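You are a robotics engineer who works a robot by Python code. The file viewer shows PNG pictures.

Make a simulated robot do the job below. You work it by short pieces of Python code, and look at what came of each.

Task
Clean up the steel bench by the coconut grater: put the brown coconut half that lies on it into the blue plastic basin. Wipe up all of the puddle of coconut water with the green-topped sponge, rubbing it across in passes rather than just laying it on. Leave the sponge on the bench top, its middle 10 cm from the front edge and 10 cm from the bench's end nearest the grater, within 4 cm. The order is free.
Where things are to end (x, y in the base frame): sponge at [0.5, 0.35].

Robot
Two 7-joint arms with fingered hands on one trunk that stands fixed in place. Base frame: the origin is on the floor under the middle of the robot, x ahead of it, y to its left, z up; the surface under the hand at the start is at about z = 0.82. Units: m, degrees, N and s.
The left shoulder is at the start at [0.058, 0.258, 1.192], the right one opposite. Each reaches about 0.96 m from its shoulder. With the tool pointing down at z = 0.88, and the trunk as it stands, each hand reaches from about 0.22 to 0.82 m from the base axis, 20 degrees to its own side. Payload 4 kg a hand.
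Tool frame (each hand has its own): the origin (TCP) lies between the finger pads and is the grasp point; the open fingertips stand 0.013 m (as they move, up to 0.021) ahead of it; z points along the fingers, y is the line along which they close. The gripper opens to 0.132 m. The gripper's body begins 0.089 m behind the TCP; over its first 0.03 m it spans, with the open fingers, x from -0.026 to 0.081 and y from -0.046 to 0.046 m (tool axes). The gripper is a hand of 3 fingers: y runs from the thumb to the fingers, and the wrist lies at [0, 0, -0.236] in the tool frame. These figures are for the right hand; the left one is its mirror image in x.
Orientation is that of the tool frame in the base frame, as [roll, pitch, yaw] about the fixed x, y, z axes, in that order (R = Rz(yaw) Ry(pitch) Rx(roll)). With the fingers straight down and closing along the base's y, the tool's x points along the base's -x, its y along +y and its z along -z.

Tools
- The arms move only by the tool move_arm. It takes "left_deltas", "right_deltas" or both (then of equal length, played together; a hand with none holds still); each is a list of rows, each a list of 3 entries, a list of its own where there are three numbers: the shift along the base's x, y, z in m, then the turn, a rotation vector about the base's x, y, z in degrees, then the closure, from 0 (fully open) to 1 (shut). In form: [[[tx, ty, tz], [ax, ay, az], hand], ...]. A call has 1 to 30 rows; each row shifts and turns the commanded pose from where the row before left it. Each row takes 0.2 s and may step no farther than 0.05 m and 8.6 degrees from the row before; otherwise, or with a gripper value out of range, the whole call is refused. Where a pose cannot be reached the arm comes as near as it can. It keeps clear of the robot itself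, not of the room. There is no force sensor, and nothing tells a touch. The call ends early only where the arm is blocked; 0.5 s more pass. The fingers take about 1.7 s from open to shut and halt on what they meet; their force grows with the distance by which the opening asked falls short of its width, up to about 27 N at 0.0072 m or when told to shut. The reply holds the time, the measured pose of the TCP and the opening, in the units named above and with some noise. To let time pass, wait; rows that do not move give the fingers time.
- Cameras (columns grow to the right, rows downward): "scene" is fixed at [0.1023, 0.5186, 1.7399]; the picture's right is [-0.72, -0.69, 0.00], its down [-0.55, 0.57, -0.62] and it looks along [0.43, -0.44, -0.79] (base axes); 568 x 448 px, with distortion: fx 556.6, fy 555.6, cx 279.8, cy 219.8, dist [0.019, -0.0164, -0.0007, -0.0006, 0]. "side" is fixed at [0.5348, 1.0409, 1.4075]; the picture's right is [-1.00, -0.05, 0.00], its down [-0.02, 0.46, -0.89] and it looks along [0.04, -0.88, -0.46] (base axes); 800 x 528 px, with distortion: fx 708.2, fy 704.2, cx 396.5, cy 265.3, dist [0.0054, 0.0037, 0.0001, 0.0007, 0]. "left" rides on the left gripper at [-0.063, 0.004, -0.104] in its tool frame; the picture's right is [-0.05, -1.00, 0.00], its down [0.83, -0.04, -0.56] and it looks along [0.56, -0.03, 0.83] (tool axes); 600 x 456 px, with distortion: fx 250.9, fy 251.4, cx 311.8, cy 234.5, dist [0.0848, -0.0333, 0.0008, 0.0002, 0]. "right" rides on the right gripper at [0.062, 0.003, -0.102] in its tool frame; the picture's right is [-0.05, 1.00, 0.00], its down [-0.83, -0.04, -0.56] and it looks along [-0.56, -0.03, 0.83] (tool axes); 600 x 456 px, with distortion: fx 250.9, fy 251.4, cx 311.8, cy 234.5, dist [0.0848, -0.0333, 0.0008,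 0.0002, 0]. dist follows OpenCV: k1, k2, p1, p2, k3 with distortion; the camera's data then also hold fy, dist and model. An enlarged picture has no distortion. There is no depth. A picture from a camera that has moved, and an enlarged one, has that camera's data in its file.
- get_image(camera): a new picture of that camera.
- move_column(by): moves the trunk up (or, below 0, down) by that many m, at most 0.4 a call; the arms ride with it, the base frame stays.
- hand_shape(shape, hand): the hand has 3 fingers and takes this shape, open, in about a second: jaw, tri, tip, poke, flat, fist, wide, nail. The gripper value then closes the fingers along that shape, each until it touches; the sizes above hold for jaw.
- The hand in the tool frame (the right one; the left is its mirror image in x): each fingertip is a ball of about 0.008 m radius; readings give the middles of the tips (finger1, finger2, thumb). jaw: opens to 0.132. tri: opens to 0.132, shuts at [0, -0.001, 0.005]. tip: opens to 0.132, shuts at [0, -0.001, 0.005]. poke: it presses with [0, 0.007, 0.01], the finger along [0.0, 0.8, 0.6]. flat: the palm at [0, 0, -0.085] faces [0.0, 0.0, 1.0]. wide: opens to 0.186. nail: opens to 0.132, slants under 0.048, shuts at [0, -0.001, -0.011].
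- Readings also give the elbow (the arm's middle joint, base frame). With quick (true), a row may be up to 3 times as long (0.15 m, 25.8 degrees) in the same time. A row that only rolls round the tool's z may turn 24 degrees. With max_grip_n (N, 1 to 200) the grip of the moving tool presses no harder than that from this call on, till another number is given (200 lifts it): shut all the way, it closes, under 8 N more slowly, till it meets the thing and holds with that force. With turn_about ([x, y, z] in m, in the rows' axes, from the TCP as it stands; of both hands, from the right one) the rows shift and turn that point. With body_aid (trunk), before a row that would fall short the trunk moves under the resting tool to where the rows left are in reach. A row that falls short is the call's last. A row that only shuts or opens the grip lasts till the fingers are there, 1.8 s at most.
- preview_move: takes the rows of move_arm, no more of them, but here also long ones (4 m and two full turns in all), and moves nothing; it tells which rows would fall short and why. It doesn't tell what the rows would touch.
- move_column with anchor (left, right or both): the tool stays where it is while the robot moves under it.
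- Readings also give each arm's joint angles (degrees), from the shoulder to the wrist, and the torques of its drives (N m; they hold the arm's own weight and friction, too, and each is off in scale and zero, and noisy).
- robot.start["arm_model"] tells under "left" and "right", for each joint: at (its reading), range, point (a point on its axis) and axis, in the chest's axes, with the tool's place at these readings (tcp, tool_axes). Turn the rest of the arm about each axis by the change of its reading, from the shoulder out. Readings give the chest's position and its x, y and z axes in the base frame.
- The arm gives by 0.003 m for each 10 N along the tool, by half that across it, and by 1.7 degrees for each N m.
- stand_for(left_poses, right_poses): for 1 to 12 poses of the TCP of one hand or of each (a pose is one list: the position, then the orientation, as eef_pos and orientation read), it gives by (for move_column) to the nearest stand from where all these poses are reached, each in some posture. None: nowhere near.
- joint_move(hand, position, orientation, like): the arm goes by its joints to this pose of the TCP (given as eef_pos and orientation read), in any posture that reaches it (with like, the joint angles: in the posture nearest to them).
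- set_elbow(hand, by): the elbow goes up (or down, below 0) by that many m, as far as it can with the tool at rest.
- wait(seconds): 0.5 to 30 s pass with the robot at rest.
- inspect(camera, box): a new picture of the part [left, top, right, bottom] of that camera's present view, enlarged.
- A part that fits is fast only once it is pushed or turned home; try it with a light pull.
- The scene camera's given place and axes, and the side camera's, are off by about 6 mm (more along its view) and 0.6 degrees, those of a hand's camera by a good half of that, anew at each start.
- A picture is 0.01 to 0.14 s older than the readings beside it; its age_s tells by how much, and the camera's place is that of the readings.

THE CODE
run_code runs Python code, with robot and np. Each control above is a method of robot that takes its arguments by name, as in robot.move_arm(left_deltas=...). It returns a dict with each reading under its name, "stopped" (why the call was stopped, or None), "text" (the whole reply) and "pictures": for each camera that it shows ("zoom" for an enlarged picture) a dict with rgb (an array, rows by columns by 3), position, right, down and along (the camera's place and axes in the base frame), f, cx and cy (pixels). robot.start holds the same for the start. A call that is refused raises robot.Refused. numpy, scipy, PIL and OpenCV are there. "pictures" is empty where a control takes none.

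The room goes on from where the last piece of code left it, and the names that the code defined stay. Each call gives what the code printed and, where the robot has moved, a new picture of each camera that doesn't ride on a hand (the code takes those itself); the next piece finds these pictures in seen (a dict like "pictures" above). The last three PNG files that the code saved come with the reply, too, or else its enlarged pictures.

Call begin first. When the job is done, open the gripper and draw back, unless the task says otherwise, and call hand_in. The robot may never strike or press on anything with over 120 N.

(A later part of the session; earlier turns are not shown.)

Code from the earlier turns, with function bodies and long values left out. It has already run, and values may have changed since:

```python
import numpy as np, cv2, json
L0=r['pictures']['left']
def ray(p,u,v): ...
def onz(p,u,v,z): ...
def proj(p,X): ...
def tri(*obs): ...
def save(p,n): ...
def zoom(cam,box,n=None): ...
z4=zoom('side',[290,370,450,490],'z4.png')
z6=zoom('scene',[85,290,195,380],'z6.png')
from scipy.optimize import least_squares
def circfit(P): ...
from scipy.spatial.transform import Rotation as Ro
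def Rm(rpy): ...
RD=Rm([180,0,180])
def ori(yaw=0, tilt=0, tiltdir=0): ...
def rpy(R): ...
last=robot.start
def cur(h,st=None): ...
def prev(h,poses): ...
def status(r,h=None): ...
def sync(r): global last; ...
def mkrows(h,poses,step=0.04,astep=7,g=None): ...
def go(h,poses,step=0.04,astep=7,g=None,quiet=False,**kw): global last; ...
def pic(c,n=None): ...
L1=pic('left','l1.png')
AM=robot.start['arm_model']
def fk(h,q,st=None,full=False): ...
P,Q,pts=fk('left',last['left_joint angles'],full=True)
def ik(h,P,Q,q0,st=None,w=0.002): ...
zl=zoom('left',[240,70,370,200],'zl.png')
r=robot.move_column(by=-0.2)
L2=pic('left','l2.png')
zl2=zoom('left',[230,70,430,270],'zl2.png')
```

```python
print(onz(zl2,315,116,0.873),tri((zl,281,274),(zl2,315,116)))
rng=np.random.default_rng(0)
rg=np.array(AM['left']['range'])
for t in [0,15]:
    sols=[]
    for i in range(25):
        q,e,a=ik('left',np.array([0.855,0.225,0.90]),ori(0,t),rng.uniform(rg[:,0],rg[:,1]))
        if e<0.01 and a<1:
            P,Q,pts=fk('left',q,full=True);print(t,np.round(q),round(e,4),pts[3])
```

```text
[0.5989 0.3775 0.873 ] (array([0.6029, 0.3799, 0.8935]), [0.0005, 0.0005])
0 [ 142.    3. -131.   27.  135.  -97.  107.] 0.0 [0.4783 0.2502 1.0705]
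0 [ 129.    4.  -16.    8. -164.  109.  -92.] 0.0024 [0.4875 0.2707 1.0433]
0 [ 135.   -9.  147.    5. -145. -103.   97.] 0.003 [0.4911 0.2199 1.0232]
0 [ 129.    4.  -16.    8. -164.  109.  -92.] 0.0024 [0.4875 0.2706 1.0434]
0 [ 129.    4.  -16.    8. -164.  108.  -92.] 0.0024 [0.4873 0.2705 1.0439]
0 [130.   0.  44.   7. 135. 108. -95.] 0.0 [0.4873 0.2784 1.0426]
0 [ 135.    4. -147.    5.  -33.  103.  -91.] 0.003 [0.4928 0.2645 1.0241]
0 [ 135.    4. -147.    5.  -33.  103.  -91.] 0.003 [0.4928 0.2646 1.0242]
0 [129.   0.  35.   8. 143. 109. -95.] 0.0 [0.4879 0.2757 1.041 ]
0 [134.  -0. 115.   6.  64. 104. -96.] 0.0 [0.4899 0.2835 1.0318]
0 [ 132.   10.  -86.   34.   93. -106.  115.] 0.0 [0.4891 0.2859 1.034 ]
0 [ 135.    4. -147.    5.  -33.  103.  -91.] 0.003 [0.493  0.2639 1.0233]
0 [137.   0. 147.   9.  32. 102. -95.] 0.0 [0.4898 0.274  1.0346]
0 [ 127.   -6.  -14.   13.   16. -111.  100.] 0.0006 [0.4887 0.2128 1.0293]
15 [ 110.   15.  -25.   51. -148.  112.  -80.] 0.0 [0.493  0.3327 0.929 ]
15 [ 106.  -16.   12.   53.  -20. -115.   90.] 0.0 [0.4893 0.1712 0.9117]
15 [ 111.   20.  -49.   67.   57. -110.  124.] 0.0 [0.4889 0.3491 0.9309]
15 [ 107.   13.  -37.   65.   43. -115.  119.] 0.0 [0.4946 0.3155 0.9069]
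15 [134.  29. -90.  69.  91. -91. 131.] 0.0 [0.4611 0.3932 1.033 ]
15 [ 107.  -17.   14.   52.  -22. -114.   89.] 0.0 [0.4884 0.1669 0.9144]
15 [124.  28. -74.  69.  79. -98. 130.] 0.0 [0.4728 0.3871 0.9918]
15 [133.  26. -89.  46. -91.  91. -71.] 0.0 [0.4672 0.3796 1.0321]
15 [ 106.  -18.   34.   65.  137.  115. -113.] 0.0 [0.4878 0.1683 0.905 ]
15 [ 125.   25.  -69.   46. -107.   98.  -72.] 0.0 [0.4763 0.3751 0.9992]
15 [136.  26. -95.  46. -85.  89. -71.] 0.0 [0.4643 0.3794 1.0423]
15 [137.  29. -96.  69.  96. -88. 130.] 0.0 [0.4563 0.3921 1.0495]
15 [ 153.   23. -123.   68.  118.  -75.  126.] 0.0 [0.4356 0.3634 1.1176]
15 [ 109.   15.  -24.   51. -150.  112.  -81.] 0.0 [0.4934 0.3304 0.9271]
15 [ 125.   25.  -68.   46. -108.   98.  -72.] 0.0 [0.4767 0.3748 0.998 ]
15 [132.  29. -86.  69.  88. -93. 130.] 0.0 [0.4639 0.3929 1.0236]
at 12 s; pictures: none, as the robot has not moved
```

```python
print('green',tri((L0,183,42),(L1,147,87),(L2,142,78)),tri((L1,33,110),(L2,0,96)))
for q0 in [[140,50,-100,90,-80,95,-80],[90,90,-50,90,-80,95,-80],[120,70,-90,90,-80,95,-80],[150,60,-120,90,-60,95,-80]]:
  for P in [[0.6,0.378,1.0],[0.6,0.378,0.83]]:
    q,e,a=ik('left',np.array(P),ori(0,5),np.array(q0));print(np.round(q),round(e,4),fk('left',q,full=True)[2][3])
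```

```text
green (array([0.5608, 0.9749, 0.0742]), [0.0019, 0.0043, 0.0027]) (array([0.5615, 0.9392, 0.5932]), [0.0033, 0.0033])
[155.  64. -95.  86. -77. 114. -65.] 0.0 [0.3032 0.5488 1.0499]
[ 142.   75. -101.  102.  -83.   97.  -63.] 0.0 [0.2715 0.5764 0.9902]
[153.  64. -93.  86. -77. 115. -65.] 0.0 [0.305  0.5488 1.0472]
[101.  72. -52. 102. -93. 108. -63.] 0.0 [0.291  0.5715 0.927 ]
[153.  64. -93.  86. -77. 115. -65.] 0.0 [0.305  0.5488 1.0472]
[128.  75. -85. 102. -86. 100. -63.] 0.0 [0.2768 0.5765 0.9715]
[ 170.   63. -115.   87.  -70.  109.  -67.] 0.0 [0.2827 0.5454 1.0807]
[ 158.   73. -119.  102.  -80.   93.  -64.] 0.0 [0.2651 0.5742 1.0147]
at 12 s; pictures: none, as the robot has not moved
```

```python
r=go('left',[([0.60,0.38,1.0],ori(0,10))])
r=robot.set_elbow(hand='left',by=-0.13);sync(r);print(r['text'])
for t in [5,10,15]:
    print(t,prev('left',[([0.60,0.375,0.95],ori(0,t)),([0.60,0.375,0.83],ori(0,t)),([0.60,0.375,0.93],ori(0,t)),([0.855,0.225,0.93],ori(0,t)),([0.855,0.225,0.84],ori(0,t))]))
```

```text
left [0.6031 0.3797 0.9988] [179.9, 9.8, -179.9] gap 0.1321 q [19.3, 126.4, 25.2, 92.2, -55.7, 91.0, -73.4] el [0.2216, 0.5244, 1.1521]
clock: 15.7
left_eef_pos: [0.6026, 0.3796, 0.9987]
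left_orientation: [180.0, 9.9, -179.9]
left_finger_gap: 0.1321
left_shape: jaw
left_fingertips: [[-0.0126, 0.0744, 0.0043], [0.0119, 0.0736, 0.0055], [0.0001, -0.0754, 0.0044]]
left_joint angles: [-32.3, 113.2, 97.5, 90.4, -81.5, 115.2, -63.9]
left_joint torques: [14.12, 5.84, 7.41, -0.83, 0.68, -0.2, -0.03]
left_elbow: [0.3029, 0.5553, 1.0247]
right_eef_pos: [0.5078, -0.3616, 0.9236]
right_orientation: [179.8, -11.1, 179.9]
right_finger_gap: 0.1321
right_shape: jaw
right_fingertips: [[0.0121, 0.075, 0.0051], [-0.0119, 0.0738, 0.0055], [-0.0001, -0.0745, 0.0037]]
right_joint angles: [166.4, 73.1, -105.0, 120.6, 128.1, -116.0, -35.6]
right_joint torques: [13.55, -11.38, 9.1, -6.0, -0.53, -0.05, -0.09]
right_elbow: [0.2533, -0.5738, 1.0298]
trunk travel left (down, up): [-0.025, 0.437]
chest position: [0.1336, 0.0003, 0.9581]
chest axes: [[0.8805, 0.0, -0.474], [0.0, 1.0, -0.0001], [0.474, 0.0001, 0.8805]]
5 left hand would fall short: row 4, 5 (row 4: joint 2 at its end (1 is at the shoulder); short by 0.081 m and 0.0 degrees; another posture of the arm reaches the last pose; with body_aid the robot looks for a place from which the rows are in reach)
left fingertips at the last pose, as now bent (base frame): [[0.868, 0.3, 0.834], [0.844, 0.3, 0.832], [0.856, 0.151, 0.835]]
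10 left hand would fall short: row 4, 5 (row 4: joint 2 at its end (1 is at the shoulder); short by 0.062 m and 0.0 degrees; another posture of the arm reaches the last pose; with body_aid the robot looks for a place from which the rows are in reach)
left fingertips at the last pose, as now bent (base frame): [[0.869, 0.3, 0.836], [0.845, 0.3, 0.831], [0.856, 0.151, 0.835]]
15 left hand would fall short: row 4, 5 (row 4: joint 2 at its end (1 is at the shoulder); short by 0.041 m and 0.0 degrees; another posture of the arm reaches the last pose; with body_aid the robot looks for a place from which the rows are in reach)
left fingertips at the last pose, as now bent (base frame): [[0.869, 0.3, 0.837], [0.846, 0.3, 0.83], [0.856, 0.151, 0.835]]
at 16 s; pictures: scene, side
```

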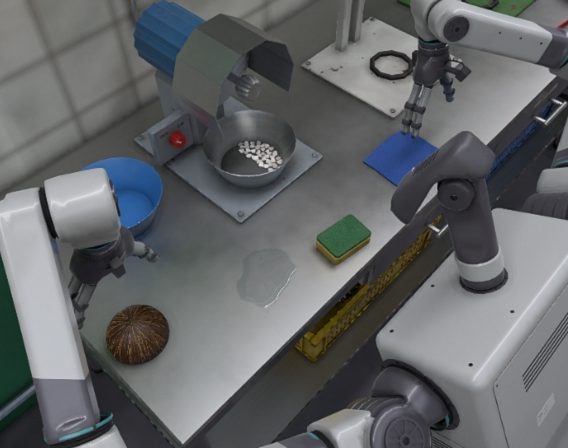

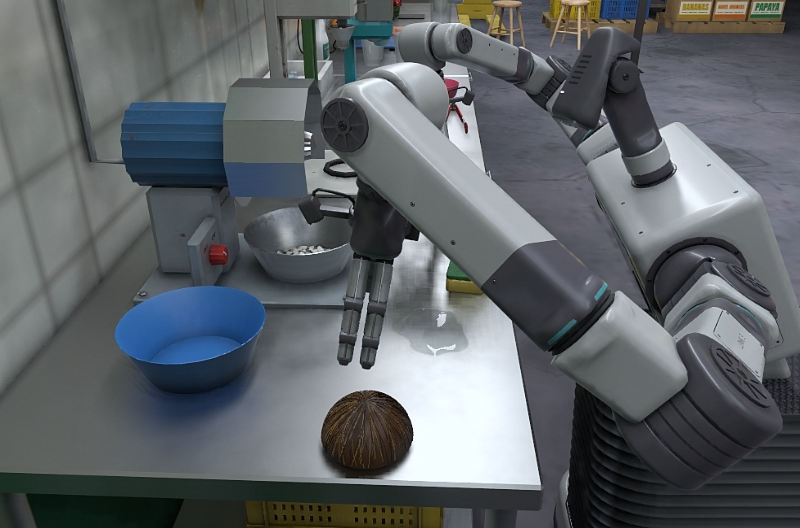

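```python
qn=np.array(last['left_joint angles'])
for P,t in [([0.60,0.38,1.0],10),([0.56,0.48,1.03],20),([0.52,0.52,1.03],25)]:
    qa,e,a=ik('left',np.array(P),ori(0,t),qn)
    qb,e2,a2=ik('left',np.array(P),ori(0,t),np.r_[qa[0]+180,180-qa[1],qa[2]-180,qa[3:]])
    print(np.round(qa),e,np.round(qb),e2)
    for s in np.linspace(0,1,9):
        p,R,pts=fk('left',qa+(qb-qa)*s,full=True);print('  ',p,pts[3],pts[5])
```

```text
[-33. 113.  97.  91. -81. 115. -64.] 4.036530761873239e-08 [148.  67. -83.  91. -81. 115. -64.] 3.654129733418507e-08
   [0.6  0.38 1.  ] [0.3033 0.5569 1.0249] [0.559  0.38   1.2328]
   [0.5732 0.4457 1.0156] [0.2514 0.5717 1.0392] [0.5281 0.43   1.2471]
   [0.5441 0.5002 1.0106] [0.2084 0.5841 1.0258] [0.4981 0.4887 1.2422]
   [0.5269 0.5298 0.9879] [0.1864 0.5926 0.9949] [0.4802 0.5369 1.2196]
   [0.5302 0.5285 0.9608] [0.1905 0.5959 0.9614] [0.4838 0.5591 1.1906]
   [0.5505 0.4997 0.9449] [0.2171 0.5933 0.9406] [0.5072 0.5479 1.1722]
   [0.5756 0.4543 0.9481] [0.2549 0.5853 0.9435] [0.5371 0.5054 1.1756]
   [0.5938 0.4088 0.9684] [0.2886 0.5726 0.9734] [0.5572 0.4434 1.1993]
   [0.6  0.38 1.  ] [0.3032 0.5568 1.0251] [0.559  0.38   1.2328]
[-28.  99. 101.  93. -86. 115. -77.] 1.427942405440513e-06 [152.  81. -79.  93. -86. 115. -77.] 3.8605322714388505e-08
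   [0.56 0.48 1.03] [0.2307 0.5869 0.994 ] [0.4792 0.48   1.2522]
   [0.5445 0.504  1.0338] [0.2091 0.5899 0.9976] [0.4632 0.4965 1.2556]
   [0.5316 0.5243 1.0291] [0.1925 0.5928 0.9907] [0.4502 0.5174 1.2509]
   [0.5254 0.5356 1.0189] [0.1848 0.5949 0.9779] [0.444  0.5353 1.2408]
   [0.5276 0.5355 1.0083] [0.1874 0.5958 0.965 ] [0.4462 0.5443 1.23  ]
   [0.5364 0.525  1.0024] [0.1984 0.5954 0.9577] [0.4554 0.5412 1.2239]
   [0.5478 0.5081 1.0042] [0.2132 0.5935 0.9599] [0.4675 0.5263 1.2258]
   [0.5569 0.4908 1.0141] [0.2259 0.5905 0.9728] [0.4768 0.5037 1.2361]
   [0.56 0.48 1.03] [0.2306 0.5869 0.9941] [0.4792 0.48   1.2522]
[-26.  90. 104.  97. -87. 114. -83.] 2.333294057930332e-06 [154.  90. -76.  97. -87. 114. -83.] 2.803585212854455e-09
   [0.52 0.52 1.03] [0.1835 0.5961 0.9649] [0.4201 0.52   1.2443]
   [0.5209 0.5188 1.0299] [0.1847 0.596  0.9647] [0.421  0.5192 1.2442]
   [0.5216 0.5178 1.0302] [0.1855 0.596  0.9651] [0.4217 0.5182 1.2445]
   [0.5219 0.5172 1.0307] [0.1859 0.5959 0.9658] [0.422  0.5173 1.245 ]
   [0.5217 0.5172 1.0313] [0.1857 0.5958 0.9665] [0.4219 0.5168 1.2455]
   [0.5213 0.5177 1.0315] [0.1851 0.5959 0.9669] [0.4214 0.5169 1.2458]
   [0.5207 0.5186 1.0314] [0.1844 0.5959 0.9668] [0.4208 0.5177 1.2457]
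   [0.5202 0.5194 1.0309] [0.1837 0.596  0.9661] [0.4203 0.5188 1.2452]
   [0.52 0.52 1.03] [0.1835 0.5961 0.9649] [0.4201 0.52   1.2443]
at 16 s; pictures: none, as the robot has not moved
```

```python
r=go('left',[([0.55,0.49,1.03],ori(0,20))])
qa=np.array(last['left_joint angles'])
qb,e2,a2=ik('left',np.array([0.56,0.48,1.02]),ori(0,20),np.array([150,80,-85,95,-84,110,-77.]));print(qb,e2)
for s in np.linspace(0,1,9):
    p,R,pts=fk('left',qa+(qb-qa)*s,full=True);print('  ',p,pts[3])
r=robot.joint_move(hand='left',position=[0.56,0.48,1.02],orientation=rpy(ori(0,20)),like=[float(x) for x in qb]);sync(r);status(r)
for t in [0,5,10,15]:
    print(t,prev('left',[([0.60,0.375,0.95],ori(0,t)),([0.60,0.375,0.83],ori(0,t)),([0.60,0.375,0.93],ori(0,t)),([0.855,0.225,0.93],ori(0,t)),([0.855,0.225,0.84],ori(0,t))]))
```

```text
left [0.5516 0.4924 1.0305] [-179.8, 19.8, -179.8] gap 0.1321 q [-20.2, 97.7, 94.1, 92.4, -85.5, 115.5, -78.7] el [0.22, 0.5916, 0.9927]
[153.7886  82.2386 -82.1101  94.0508 -85.895  113.2241 -77.1432] 3.682915868282335e-07
   [0.5482 0.49   1.0359] [0.2204 0.5888 0.9953]
   [0.5357 0.5099 1.0354] [0.202  0.5914 0.9955]
   [0.5266 0.5257 1.0282] [0.1888 0.5937 0.9876]
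   [0.5237 0.5332 1.0172] [0.1837 0.5955 0.9757]
   [0.5278 0.5309 1.0067] [0.1872 0.5962 0.9647]
   [0.537  0.5202 1.0007] [0.1973 0.5957 0.959 ]
   [0.5478 0.5046 1.0012] [0.2101 0.594  0.9615]
   [0.5564 0.4893 1.0082] [0.2207 0.5916 0.9727]
   [0.56 0.48 1.02] [0.2244 0.5888 0.9909]
left [0.5601 0.4809 1.0206] [-179.8, 20.2, -179.8] gap 0.1321 q [-32.5, 97.9, 105.5, 94.4, -86.5, 114.3, -76.7] el [0.225, 0.5902, 0.9856]
right [ 0.508  -0.3608  0.922 ] [179.8, -11.2, 179.9] gap 0.1321 q [166.8, 72.9, -106.2, 120.5, 127.8, -115.5, -36.0] el [0.2532, -0.5747, 1.0343]
0 left hand would fall short: row 4, 5 (row 4: joint 2 at its end (1 is at the shoulder); short by 0.102 m and 0.0 degrees; another posture of the arm reaches the last pose; with body_aid the robot looks for a place from which the rows are in reach)
left fingertips at the last pose, as now bent (base frame): [[0.867, 0.298, 0.835], [0.843, 0.298, 0.835], [0.855, 0.149, 0.835]]
5 left hand would fall short: row 4, 5 (row 4: joint 2 at its end (1 is at the shoulder); short by 0.083 m and 0.0 degrees; another posture of the arm reaches the last pose; with body_aid the robot looks for a place from which the rows are in reach)
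left fingertips at the last pose, as now bent (base frame): [[0.868, 0.298, 0.836], [0.844, 0.298, 0.834], [0.855, 0.149, 0.835]]
10 left hand would fall short: row 4, 5 (row 4: joint 2 at its end (1 is at the shoulder); short by 0.064 m and 0.0 degrees; another posture of the arm reaches the last pose; with body_aid the robot looks for a place from which the rows are in reach)
left fingertips at the last pose, as now bent (base frame): [[0.868, 0.298, 0.837], [0.844, 0.298, 0.833], [0.855, 0.149, 0.835]]
15 left hand would fall short: row 4, 5 (row 4: joint 2 at its end (1 is at the shoulder); short by 0.045 m and 0.0 degrees; another posture of the arm reaches the last pose; with body_aid the robot looks for a place from which the rows are in reach)
left fingertips at the last pose, as now bent (base frame): [[0.868, 0.298, 0.838], [0.845, 0.298, 0.832], [0.856, 0.149, 0.835]]
at 25 s; pictures: scene, side
```

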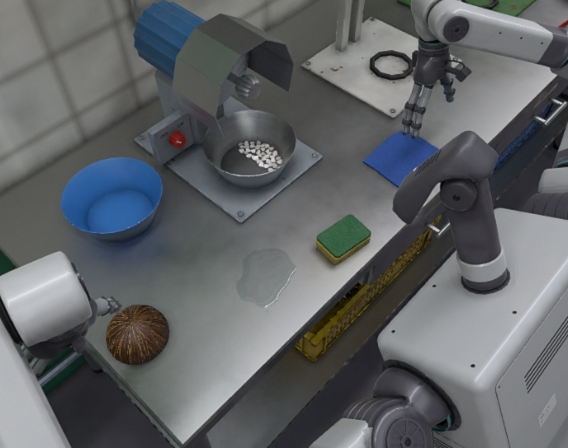

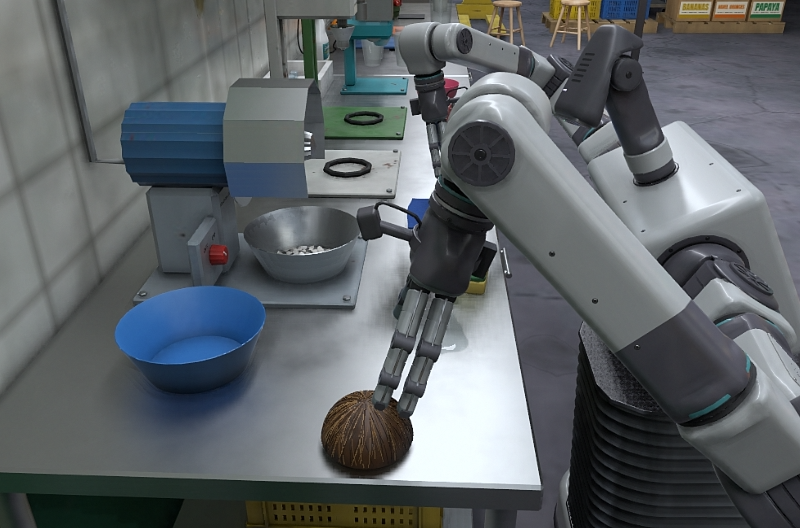

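```python
print(last['text'])
for P,t in [([0.60,0.42,0.98],30),([0.62,0.42,1.0],35),([0.58,0.46,1.0],35),([0.68,0.42,1.0],30)]:
  for q0 in [[110,65,-45,90,-90,100,-70],[140,70,-85,95,-84,100,-77.]]:
    q,e,a=ik('left',np.array(P),ori(0,t),np.array(q0));print(P,t,np.round(q),round(e,4),fk('left',q,full=True)[2][3])
```

```text
clock: 24.7
left_eef_pos: [0.5601, 0.4809, 1.0206]
left_orientation: [-179.8, 20.2, -179.8]
left_finger_gap: 0.1321
left_shape: jaw
left_fingertips: [[-0.0126, 0.0744, 0.0043], [0.0119, 0.0736, 0.0055], [0.0001, -0.0754, 0.0044]]
left_joint angles: [-32.5, 97.9, 105.5, 94.4, -86.5, 114.3, -76.7]
left_joint torques: [10.5, 7.04, 7.24, -0.55, 0.53, -0.38, -0.09]
left_elbow: [0.225, 0.5902, 0.9856]
right_eef_pos: [0.508, -0.3608, 0.922]
right_orientation: [179.8, -11.2, 179.9]
right_finger_gap: 0.1321
right_shape: jaw
right_fingertips: [[0.0121, 0.075, 0.0051], [-0.0119, 0.0738, 0.0055], [-0.0001, -0.0745, 0.0037]]
right_joint angles: [166.8, 72.9, -106.2, 120.5, 127.8, -115.5, -36.0]
right_joint torques: [13.94, -11.93, 9.69, -6.42, -0.48, -0.13, -0.05]
right_elbow: [0.2532, -0.5747, 1.0343]
trunk travel left (down, up): [-0.025, 0.437]
chest position: [0.1321, 0.0009, 0.9582]
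chest axes: [[0.882, -0.0002, -0.4712], [0.0, 1.0, -0.0004], [0.4712, 0.0004, 0.882]]
[0.6, 0.42, 0.98] 30 [111.  81. -42. 106. -92. 102. -68.] 0.0 [0.2383 0.5893 0.957 ]
[0.6, 0.42, 0.98] 30 [145.  84. -80. 106. -88.  97. -68.] 0.0 [0.221  0.5911 0.9786]
[0.62, 0.42, 1.0] 35 [112.  80. -42. 105. -95.  99. -68.] 0.0 [0.2474 0.5871 0.9576]
[0.62, 0.42, 1.0] 35 [146.  83. -79. 105. -90.  94. -68.] 0.0 [0.2265 0.5896 0.9826]
[0.58, 0.46, 1.0] 35 [112.  91. -43. 107. -88.  96. -74.] 0.0 [0.1831 0.5967 0.9639]
[0.58, 0.46, 1.0] 35 [147.  91. -78. 107. -88.  96. -74.] 0.0 [0.1847 0.5967 0.9621]
[0.68, 0.42, 1.0] 30 [ 117.   67.  -46.   91. -102.  105.  -73.] 0.0 [0.3158 0.5615 0.9611]
[0.68, 0.42, 1.0] 30 [144.  72. -82.  91. -91.  95. -71.] 0.0 [0.2822 0.57   1.007 ]
at 25 s; pictures: none, as the robot has not moved
```

```python
r=go('left',[([0.58,0.47,1.03],ori(0,35))])
qa=np.array(last['left_joint angles'])
Pt=[0.63,0.44,1.03]
qb,e2,a2=ik('left',np.array(Pt),ori(0,35),np.array([120,75,-50,95,-95,100,-72.]));print(qb,e2)
for s in np.linspace(0,1,9):
    p,R,pts=fk('left',qa+(qb-qa)*s,full=True);print('  ',p,pts[3])
try:
    r=robot.joint_move(hand='left',position=Pt,orientation=rpy(ori(0,35)),like=[float(x) for x in qb]);sync(r);print(r['text'])
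except robot.Refused as e: print('refused',e)
```

```text
left [0.5783 0.4686 1.0289] [179.6, 34.7, 179.8] gap 0.1321 q [-31.5, 92.5, 105.5, 102.7, -88.0, 101.1, -74.8] el [0.1978, 0.5986, 0.9728]
[121.8139  77.3222 -48.5311  97.8152 -95.017  101.7135 -72.3565] 3.185867001905103e-07
   [0.5739 0.4663 1.0341] [0.1983 0.5947 0.9729]
   [0.5693 0.4869 1.031 ] [0.1879 0.596  0.9681]
   [0.5676 0.5023 1.0238] [0.1829 0.5969 0.9582]
   [0.5709 0.5093 1.0147] [0.185  0.5971 0.9464]
   [0.5796 0.5066 1.0069] [0.1946 0.5964 0.9365]
   [0.5926 0.4948 1.0034] [0.2102 0.5945 0.932 ]
   [0.6072 0.4766 1.006 ] [0.2289 0.5914 0.9356]
   [0.6205 0.4566 1.0152] [0.2468 0.5875 0.9485]
   [0.63 0.44 1.03] [0.2595 0.5828 0.9702]
clock: 32.4
left_eef_pos: [0.6305, 0.4394, 1.0299]
left_orientation: [180.0, 34.8, -179.8]
left_finger_gap: 0.1321
left_shape: jaw
left_fingertips: [[-0.0126, 0.0744, 0.0043], [0.0119, 0.0736, 0.0055], [0.0001, -0.0754, 0.0044]]
left_joint angles: [-54.9, 102.5, 128.6, 98.1, -94.4, 102.0, -71.8]
left_joint torques: [12.99, 1.83, 7.15, 0.4, 0.54, -0.27, -0.08]
left_elbow: [0.2572, 0.5871, 0.9748]
right_eef_pos: [0.5083, -0.3609, 0.9216]
right_orientation: [179.8, -11.2, 179.9]
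right_finger_gap: 0.1321
right_shape: jaw
right_fingertips: [[0.0121, 0.075, 0.0051], [-0.0119, 0.0738, 0.0055], [-0.0001, -0.0745, 0.0037]]
right_joint angles: [168.3, 72.7, -107.8, 120.5, 128.0, -115.2, -36.2]
right_joint torques: [14.73, -11.99, 9.91, -6.38, -0.39, -0.24, -0.03]
right_elbow: [0.2523, -0.5741, 1.0362]
trunk travel left (down, up): [-0.024, 0.438]
chest position: [0.1315, -0.0006, 0.9587]
chest axes: [[0.8815, -0.0001, -0.4721], [0.0, 1.0, -0.0002], [0.4721, 0.0002, 0.8815]]
at 32 s; pictures: scene, side
```

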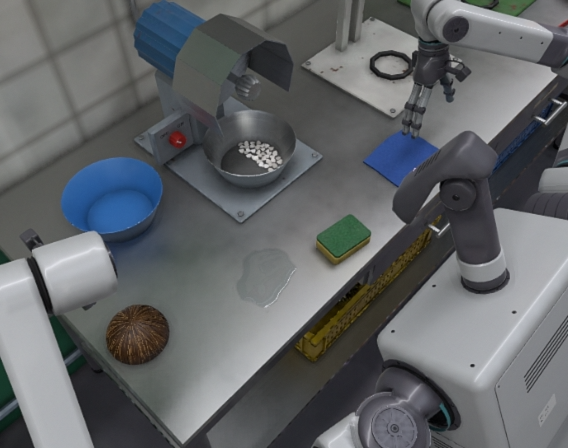

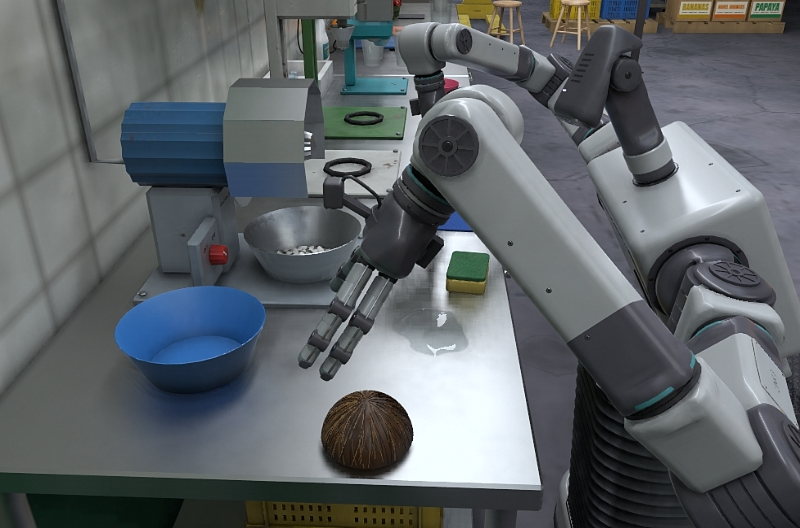

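```python
for t in [15,20,25,30]:
    print(t,prev('left',[([0.60,0.375,0.95],ori(0,t)),([0.60,0.375,0.83],ori(0,t)),([0.60,0.375,0.91],ori(0,t)),([0.845,0.23,0.91],ori(0,t)),([0.845,0.23,0.835],ori(0,t))]))
qa=np.array(last['left_joint angles'])
for Pt,t in [([0.82,0.38,1.0],15),([0.78,0.36,1.02],10)]:
    qb,e2,a2=ik('left',np.array(Pt),ori(0,t),np.array([145,30,-100,50,-85,95,-72.]));print(qb,e2)
    for s in np.linspace(0,1,9):
        p,R,pts=fk('left',qa+(qb-qa)*s,full=True);print('  ',p,pts[3])
```

```text
15 left hand would fall short: row 4, 5 (row 4: joint 2 at its end (1 is at the shoulder); short by 0.025 m and 0.0 degrees; another posture of the arm reaches the last pose; with body_aid the robot looks for a place from which the rows are in reach)
left fingertips at the last pose, as now bent (base frame): [[0.858, 0.305, 0.833], [0.834, 0.305, 0.827], [0.845, 0.156, 0.831]]
20 left hand would fall short: row 4 (row 4: joint 2 at its end (1 is at the shoulder); short by 0.006 m and 0.0 degrees; another posture of the arm reaches the last pose; with body_aid the robot looks for a place from which the rows are in reach)
left fingertips at the last pose, as now bent (base frame): [[0.858, 0.305, 0.834], [0.835, 0.305, 0.826], [0.846, 0.156, 0.831]]
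25 every row is in reach
left fingertips at the last pose, as now bent (base frame): [[0.858, 0.305, 0.836], [0.836, 0.305, 0.825], [0.846, 0.156, 0.832]]
30 every row is in reach
left fingertips at the last pose, as now bent (base frame): [[0.858, 0.305, 0.837], [0.837, 0.305, 0.825], [0.846, 0.156, 0.832]]
[146.6169  36.7155 -98.4683  39.9636 -82.7016  98.21   -86.9903] 2.6959182984300136e-06
   [0.6255 0.4361 1.0351] [0.2575 0.5815 0.9749]
   [0.6031 0.5382 1.0232] [0.2077 0.5917 0.9781]
   [0.5761 0.6217 0.9699] [0.1749 0.5962 0.9435]
   [0.5796 0.6481 0.8854] [0.1794 0.592  0.8904]
   [0.6289 0.6045 0.8106] [0.226  0.5767 0.8474]
   [0.7017 0.5115 0.7831] [0.3009 0.5501 0.8408]
   [0.7648 0.4143 0.8084] [0.3764 0.5146 0.8835]
   [0.8057 0.3614 0.8775] [0.4231 0.4741 0.9696]
   [0.82 0.38 1.  ] [0.4204 0.4331 1.0785]
[149.4452  37.4784 -98.4451  44.4651 -81.3278 105.4262 -83.0542] 1.480672276135317e-06
   [0.6255 0.4361 1.0351] [0.2575 0.5815 0.9749]
   [0.5992 0.534  1.024 ] [0.2079 0.5916 0.9787]
   [0.5701 0.6119 0.9735] [0.1755 0.5962 0.9446]
   [0.5722 0.6336 0.8949] [0.1806 0.5922 0.8924]
   [0.6185 0.588  0.8284] [0.2277 0.5774 0.851 ]
   [0.6858 0.4957 0.8087] [0.3022 0.5515 0.8468]
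   [0.7414 0.3998 0.8387] [0.376  0.5168 0.8923]
   [0.7737 0.3458 0.9069] [0.4192 0.4771 0.9806]
   [0.78 0.36 1.02] [0.4113 0.437  1.0898]
at 32 s; pictures: scene, side
```

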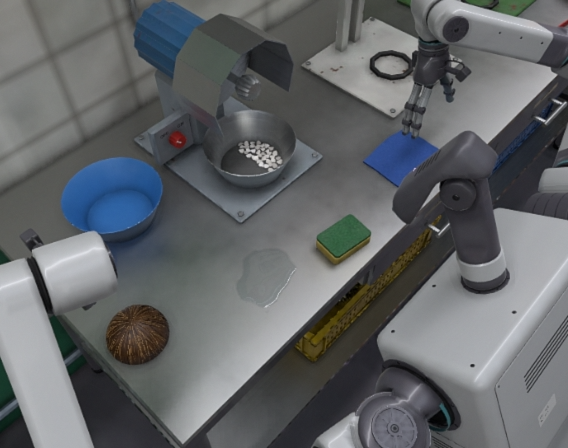

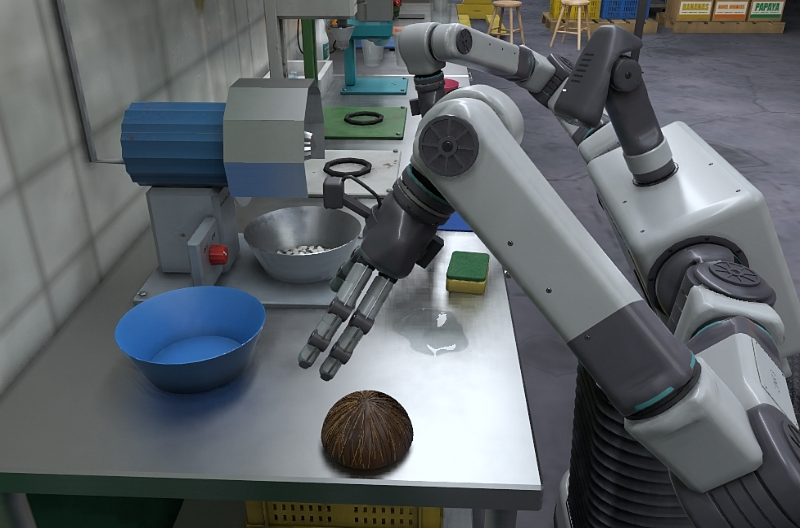

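```python
r=go('left',[([0.57,0.46,1.04],ori(0,40))])
qa=np.array(last['left_joint angles'])
Pt=[0.60,0.45,1.03]
def ikq1(h,P,Q,q0,q1):
    rg=np.array(AM[h]['range'])
    def f(q):
        p,R=fk(h,q);return np.r_[(p-P)*100,np.degrees((R*Q.inv()).as_rotvec())*0.5,(q[0]-q1)*0.1]
    s=least_squares(f,q0,bounds=(rg[:,0],rg[:,1]));return s.x,np.linalg.norm(s.fun)
qb,e2=ikq1('left',np.array(Pt),ori(0,40),np.array([90,82,-20,100,-95,100,-72.]),90);print(qb,e2)
zs=[]
for s in np.linspace(0,1,9):
    p,R,pts=fk('left',qa+(qb-qa)*s,full=True);print('  ',p,pts[3]);zs.append(p[2])
if min(zs)>0.99 and e2<0.1:
  try:
    r=robot.joint_move(hand='left',position=Pt,orientation=rpy(ori(0,40)),like=[float(x) for x in qb]);sync(r);print(r['text'])
  except robot.Refused as e: print('refused',e)
```

```text
left [0.5667 0.4611 1.0415] [179.9, 40.4, 179.9] gap 0.1321 q [-52.5, 89.1, 128.7, 107.1, -87.3, 97.1, -73.6] el [0.1795, 0.5972, 0.9632]
[ 90.      81.8209 -13.7755 105.1008 -95.1575 100.1437 -72.7433] 4.7562928100637786e-14
   [0.564  0.4582 1.0472] [0.1798 0.596  0.9657]
   [0.5622 0.4701 1.0442] [0.1755 0.5964 0.9617]
   [0.5617 0.4798 1.0396] [0.1737 0.5968 0.9552]
   [0.5634 0.4857 1.0339] [0.1753 0.5969 0.9474]
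   [0.5676 0.4868 1.0284] [0.1807 0.5967 0.94  ]
   [0.5743 0.4828 1.0244] [0.1899 0.596  0.9347]
   [0.5828 0.4743 1.023 ] [0.2018 0.5949 0.9329]
   [0.5917 0.4627 1.0248] [0.215  0.5932 0.9359]
   [0.6  0.45 1.03] [0.2276 0.5911 0.9441]
clock: 38.5
left_eef_pos: [0.5991, 0.4507, 1.0305]
left_orientation: [179.9, 40.0, 179.9]
left_finger_gap: 0.1321
left_shape: jaw
left_fingertips: [[-0.0126, 0.0744, 0.0043], [0.0119, 0.0736, 0.0055], [0.0001, -0.0754, 0.0044]]
left_joint angles: [59.4, 107.1, 1.9, 105.6, -75.5, 78.6, -74.3]
left_joint torques: [7.61, 12.15, 7.36, -2.62, 0.59, -0.39, -0.06]
left_elbow: [0.1358, 0.5803, 1.0412]
right_eef_pos: [0.508, -0.3608, 0.922]
right_orientation: [179.8, -11.2, 179.9]
right_finger_gap: 0.1321
right_shape: jaw
right_fingertips: [[0.0121, 0.075, 0.0051], [-0.0119, 0.0738, 0.0055], [-0.0001, -0.0745, 0.0037]]
right_joint angles: [169.3, 72.6, -108.7, 120.4, 128.2, -115.0, -36.4]
right_joint torques: [13.88, -12.26, 9.74, -6.39, -0.43, -0.17, -0.06]
right_elbow: [0.2516, -0.5725, 1.035]
trunk travel left (down, up): [-0.023, 0.438]
chest position: [0.1325, 0.0013, 0.9569]
chest axes: [[0.8811, -0.0002, -0.4729], [0.0, 1.0, -0.0004], [0.4729, 0.0003, 0.8811]]
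at 39 s; pictures: scene, side
```

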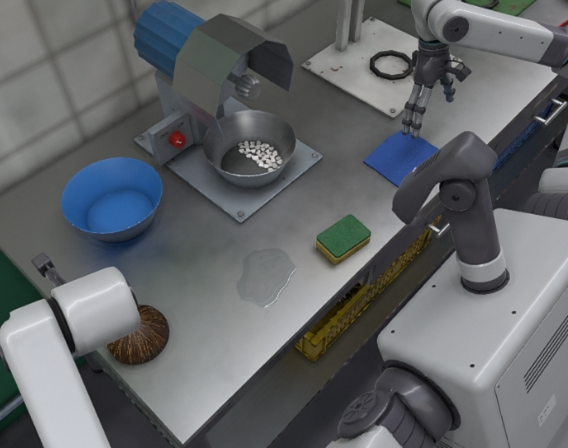

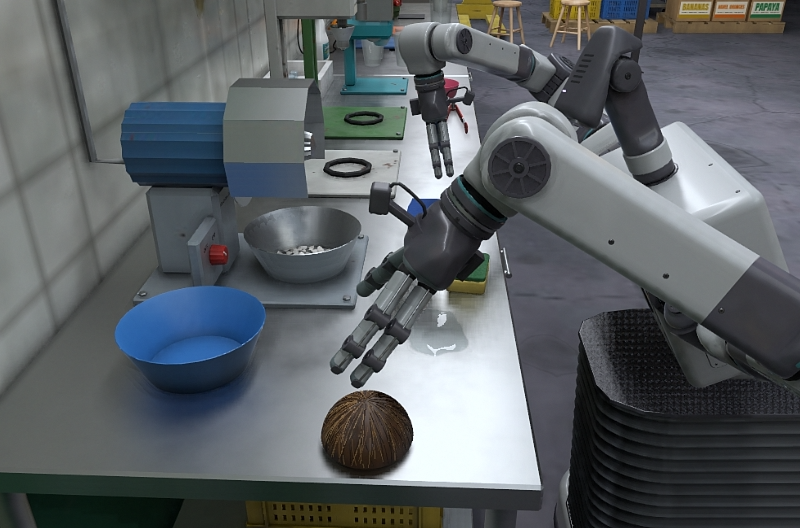

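```python
r=robot.set_elbow(hand='left',by=-0.10);sync(r);status(r)
for t in [0,5,10,15]:
    print(t,prev('left',[([0.66,0.42,0.98],ori(0,30)),([0.60,0.375,0.95],ori(0,t)),([0.60,0.375,0.83],ori(0,t)),([0.60,0.375,0.92],ori(0,t)),([0.855,0.225,0.92],ori(0,t)),([0.855,0.225,0.835],ori(0,t))]))
```

```text
left [0.5994 0.4506 1.0298] [179.9, 39.8, 179.9] gap 0.1321 q [-7.9, 92.7, 80.6, 105.2, -88.3, 93.9, -72.1] el [0.1966, 0.5975, 0.9748]
right [ 0.5101 -0.3607  0.9227] [179.8, -11.3, 179.9] gap 0.1321 q [169.7, 72.5, -108.4, 120.3, 128.6, -115.4, -36.2] el [0.2533, -0.5737, 1.0312]
0 left hand would fall short: row 5, 6 (row 5: joint 2 at its end (1 is at the shoulder); short by 0.095 m and 0.0 degrees; another posture of the arm reaches the last pose; with body_aid the robot looks for a place from which the rows are in reach)
left fingertips at the last pose, as now bent (base frame): [[0.868, 0.298, 0.83], [0.844, 0.298, 0.83], [0.856, 0.149, 0.831]]
5 left hand would fall short: row 5, 6 (row 5: joint 2 at its end (1 is at the shoulder); short by 0.077 m and 0.0 degrees; another posture of the arm reaches the last pose; with body_aid the robot looks for a place from which the rows are in reach)
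left fingertips at the last pose, as now bent (base frame): [[0.868, 0.298, 0.831], [0.844, 0.298, 0.829], [0.856, 0.149, 0.831]]
10 left hand would fall short: row 5, 6 (row 5: joint 2 at its end (1 is at the shoulder); short by 0.057 m and 0.0 degrees; another posture of the arm reaches the last pose; with body_aid the robot looks for a place from which the rows are in reach)
left fingertips at the last pose, as now bent (base frame): [[0.868, 0.298, 0.832], [0.845, 0.298, 0.828], [0.856, 0.149, 0.831]]
15 left hand would fall short: row 5, 6 (row 5: joint 2 at its end (1 is at the shoulder); short by 0.038 m and 0.0 degrees; another posture of the arm reaches the last pose; with body_aid the robot looks for a place from which the rows are in reach)
left fingertips at the last pose, as now bent (base frame): [[0.868, 0.298, 0.833], [0.845, 0.298, 0.827], [0.857, 0.149, 0.831]]
at 42 s; pictures: scene, side
```

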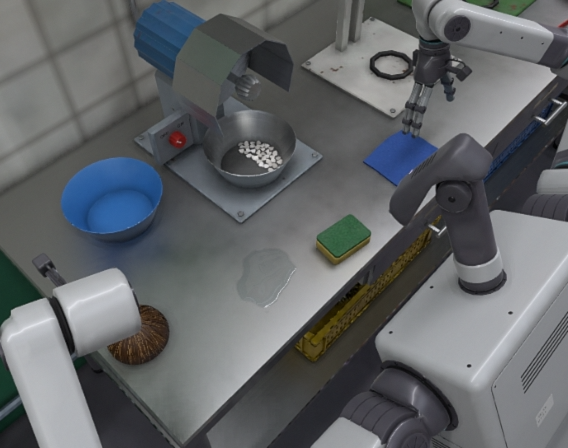

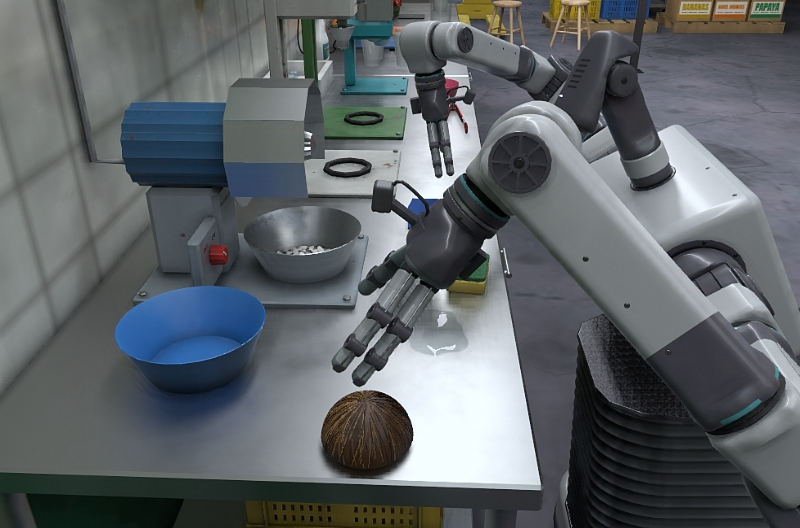

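```python
tail=[([0.68,0.42,0.98],ori(0,20)),([0.855,0.225,0.93],ori(0,10))]
cands=[]
for P in [[0.50,0.50,1.0],[0.45,0.58,0.95],[0.45,0.62,0.85],[0.55,0.62,0.85],[0.45,0.42,0.97],[0.40,0.60,1.05],[0.6,0.6,1.0],[0.35,0.65,0.9]]:
    for t in [0,40]:
        txt=prev('left',[(P,ori(0,t))]+tail).split('\n')[0]
        print(P,t,txt[:150])
```

```text
[0.5, 0.5, 1.0] 0 left hand would fall short: row 3 (row 3: joint 2 at its end (1 is at the shoulder); short by 0.062 m and 3.0 degrees; another posture of the arm reac
[0.5, 0.5, 1.0] 40 left hand would fall short: row 3 (row 3: joint 2 at its end (1 is at the shoulder); short by 0.061 m and 3.0 degrees; another posture of the arm reac
[0.45, 0.58, 0.95] 0 left hand would fall short: row 3 (row 3: joint 2 at its end (1 is at the shoulder); short by 0.061 m and 3.0 degrees; another posture of the arm reac
[0.45, 0.58, 0.95] 40 left hand would fall short: row 3 (row 3: joint 2 at its end (1 is at the shoulder); short by 0.06 m and 3.0 degrees; another posture of the arm reach
[0.45, 0.62, 0.85] 0 every row is in reach
[0.45, 0.62, 0.85] 40 left hand would fall short: row 3 (row 3: joint 2 at its end (1 is at the shoulder); short by 0.06 m and 3.0 degrees; another posture of the arm reach
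[0.55, 0.62, 0.85] 0 left hand would fall short: row 3 (row 3: joint 2 at its end (1 is at the shoulder); short by 0.058 m and 3.0 degrees; another posture of the arm reac
[0.55, 0.62, 0.85] 40 every row is in reach
[0.45, 0.42, 0.97] 0 left hand would fall short: row 3 (row 3: joint 2 at its end (1 is at the shoulder); short by 0.062 m and 3.0 degrees; another posture of the arm reac
[0.45, 0.42, 0.97] 40 left hand would fall short: row 3 (row 3: joint 2 at its end (1 is at the shoulder); short by 0.062 m and 3.0 degrees; another posture of the arm reac
[0.4, 0.6, 1.05] 0 left hand would fall short: row 3 (row 3: joint 2 at its end (1 is at the shoulder); short by 0.059 m and 3.0 degrees; another posture of the arm reac
[0.4, 0.6, 1.05] 40 left hand would fall short: row 3 (row 3: joint 2 at its end (1 is at the shoulder); short by 0.058 m and 3.0 degrees; another posture of the arm reac
[0.6, 0.6, 1.0] 0 left hand would fall short: row 3 (row 3: joint 2 at its end (1 is at the shoulder); short by 0.062 m and 3.0 degrees; another posture of the arm reac
[0.6, 0.6, 1.0] 40 left hand would fall short: row 3 (row 3: joint 2 at its end (1 is at the shoulder); short by 0.062 m and 3.0 degrees; another posture of the arm reac
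[0.35, 0.65, 0.9] 0 left hand would fall short: row 3 (row 3: joint 2 at its end (1 is at the shoulder); short by 0.063 m and 3.0 degrees; another posture of the arm reac
[0.35, 0.65, 0.9] 40 every row is in reach
at 42 s; pictures: scene, side
```

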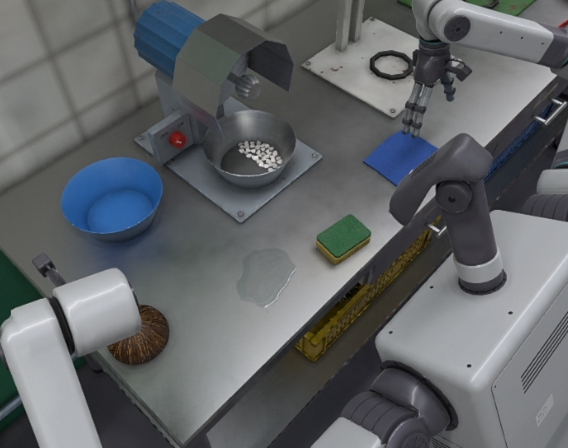

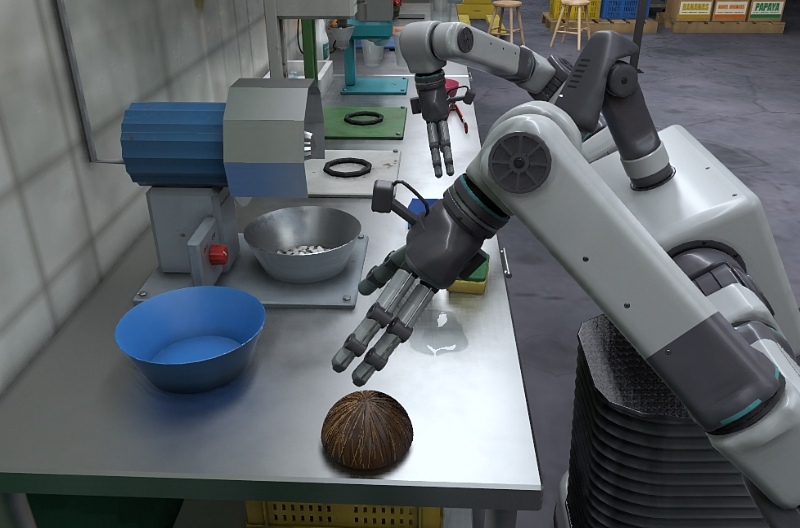

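```python
r=go('left',[([0.35,0.65,0.90],ori(0,40))])
print(prev('left',tail))
print(prev('left',[([0.55,0.60,0.92],ori(0,35))]+tail))
```

```text
left [0.3527 0.6484 0.8993] [179.9, 40.0, 179.9] gap 0.1321 q [-24.9, 43.4, 103.4, 109.0, -84.2, 99.9, -116.9] el [-0.0255, 0.5116, 0.8108]
left hand would fall short: row 2 (row 2: joint 2 at its end (1 is at the shoulder); short by 0.061 m and 3.0 degrees; another posture of the arm reaches the last pose; with body_aid the robot looks for a place from which the rows are in reach)
left fingertips at the last pose, as now bent (base frame): [[0.866, 0.3, 0.928], [0.842, 0.3, 0.924], [0.854, 0.151, 0.927]]
left hand would fall short: row 3 (row 3: joint 2 at its end (1 is at the shoulder); short by 0.059 m and 3.0 degrees; another posture of the arm reaches the last pose; with body_aid the robot looks for a place from which the rows are in reach)
left fingertips at the last pose, as now bent (base frame): [[0.866, 0.3, 0.928], [0.842, 0.3, 0.924], [0.854, 0.151, 0.927]]
at 45 s; pictures: scene, side
```

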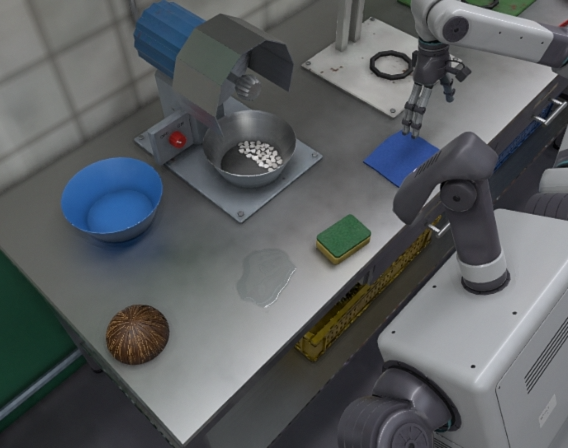

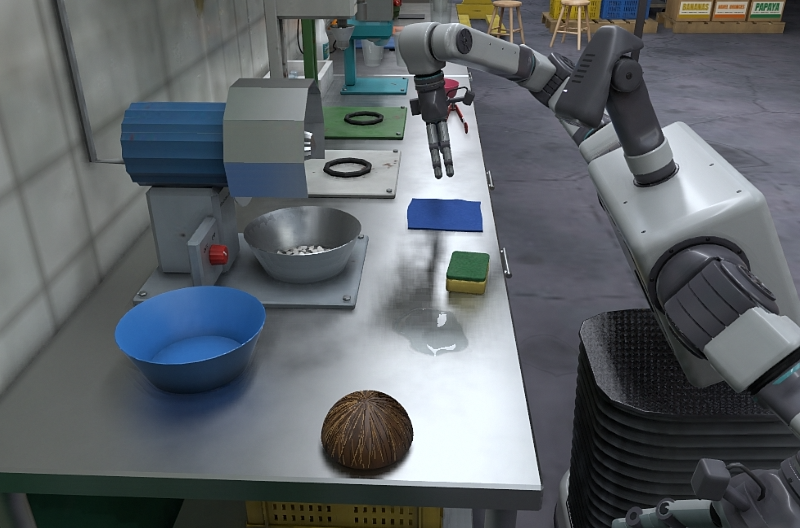

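```python
for P in [[0.62,0.64,0.85],[0.68,0.64,0.88]]:
    print(prev('left',[(P,ori(0,40)),([0.70,0.60,0.96],ori(0,30))]+tail).split('\n')[0])
r=go('left',[([0.50,0.65,0.86],ori(0,40))])
r=go('left',[([0.66,0.64,0.87],ori(0,40))])
print(prev('left',[([0.70,0.60,0.96],ori(0,30))]+tail))
```

```text
left hand would fall short: row 4 (row 4: joint 2 at its end (1 is at the shoulder); short by 0.058 m and 3.0 degrees; another posture of the arm reaches the last pose; with body_aid the robot looks for a place from which the rows are in reach)
left hand would fall short: row 4 (row 4: joint 2 at its end (1 is at the shoulder); short by 0.058 m and 3.0 degrees; another posture of the arm reaches the last pose; with body_aid the robot looks for a place from which the rows are in reach)
left [0.5017 0.6484 0.8646] [179.9, 39.8, 180.0] gap 0.1321 q [-24.4, 58.0, 86.4, 103.8, -90.1, 84.1, -108.4] el [0.0441, 0.5623, 0.8447]
left [0.6606 0.6406 0.8679] [180.0, 39.9, 180.0] gap 0.1321 q [-23.5, 82.2, 72.0, 85.9, -88.4, 70.5, -102.3] el [0.1528, 0.5977, 0.9214]
every row is in reach
left fingertips at the last pose, as now bent (base frame): [[0.868, 0.298, 0.93], [0.844, 0.298, 0.925], [0.856, 0.149, 0.929]]
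at 48 s; pictures: scene, side
```

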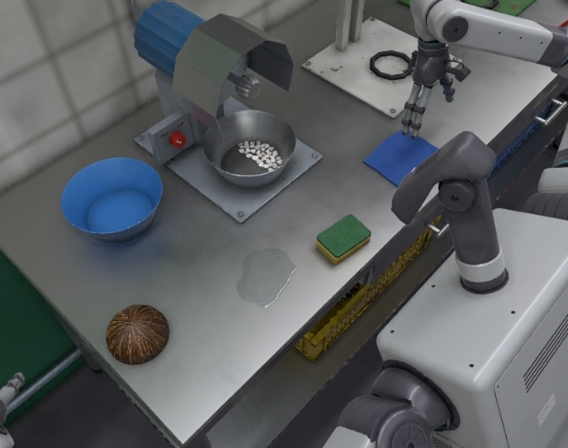

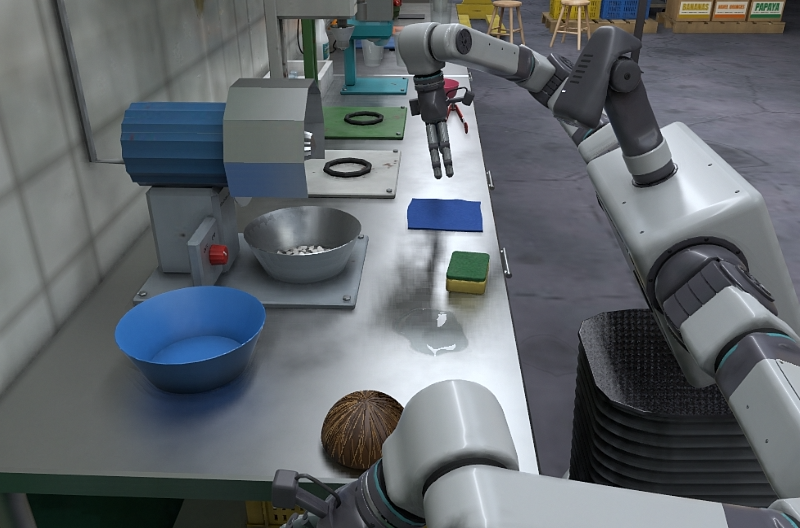

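```python
r=robot.set_elbow(hand='left',by=-0.08);sync(r);status(r,'left')
print(prev('left',[([0.72,0.60,0.96],ori(0,30))]+tail))
r=go('left',[([0.72,0.60,0.96],ori(0,30))])
print(prev('left',tail))
```

```text
left [0.6601 0.6408 0.8681] [179.9, 40.0, 179.9] gap 0.1321 q [33.5, 70.1, 33.3, 86.5, -106.1, 85.9, -104.2] el [0.2042, 0.5844, 0.8414]
every row is in reach
left fingertips at the last pose, as now bent (base frame): [[0.868, 0.298, 0.929], [0.845, 0.298, 0.925], [0.856, 0.149, 0.929]]
left [0.7204 0.6001 0.961 ] [-179.8, 30.1, -179.7] gap 0.1321 q [98.8, 64.6, -19.5, 68.5, -117.1, 103.7, -101.6] el [0.3181, 0.5591, 0.9194]
every row is in reach
left fingertips at the last pose, as now bent (base frame): [[0.868, 0.298, 0.928], [0.845, 0.298, 0.924], [0.856, 0.149, 0.927]]
at 52 s; pictures: scene, side
```

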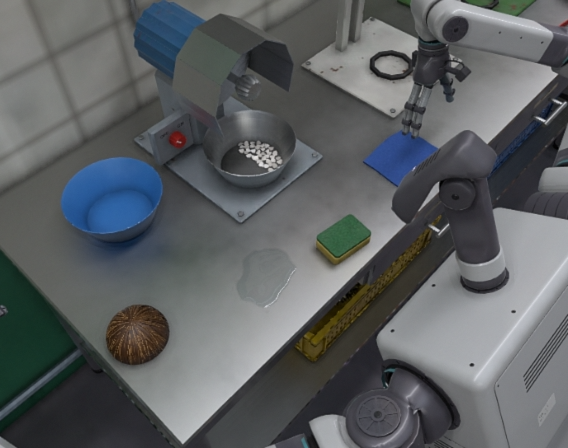

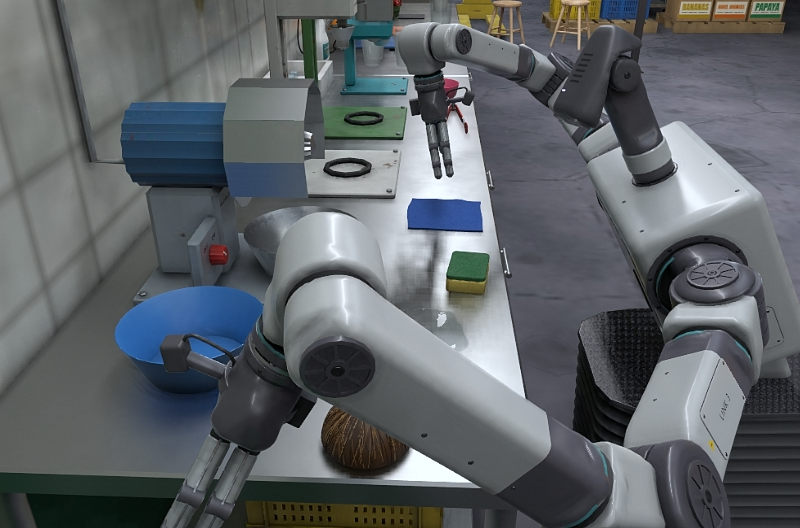

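```python
r=robot.set_elbow(hand='left',by=0.08);sync(r);status(r,'left')
r=go('left',[([0.70,0.42,0.99],ori(0,15))])
r=go('left',[([0.83,0.27,0.98],ori(0,15))])
L3=pic('left','l3.png')
```

```text
left [0.72   0.5986 0.9624] [-179.8, 30.6, -180.0] gap 0.1321 q [140.7, 75.5, -83.5, 67.5, -91.2, 88.1, -98.0] el [0.2658, 0.5778, 0.9869]
left [0.7037 0.4221 0.9877] [180.0, 14.7, -179.7] gap 0.1321 q [142.7, 60.2, -81.4, 73.3, -90.4, 107.6, -76.4] el [0.3386, 0.5373, 1.0261]
left [0.8306 0.2676 0.9773] [179.8, 14.2, -179.9] gap 0.1321 q [138.7, 29.9, -83.0, 45.8, -93.4, 101.1, -73.9] el [0.4468, 0.3993, 1.0559]
at 58 s; pictures: scene, side, l3.png
```

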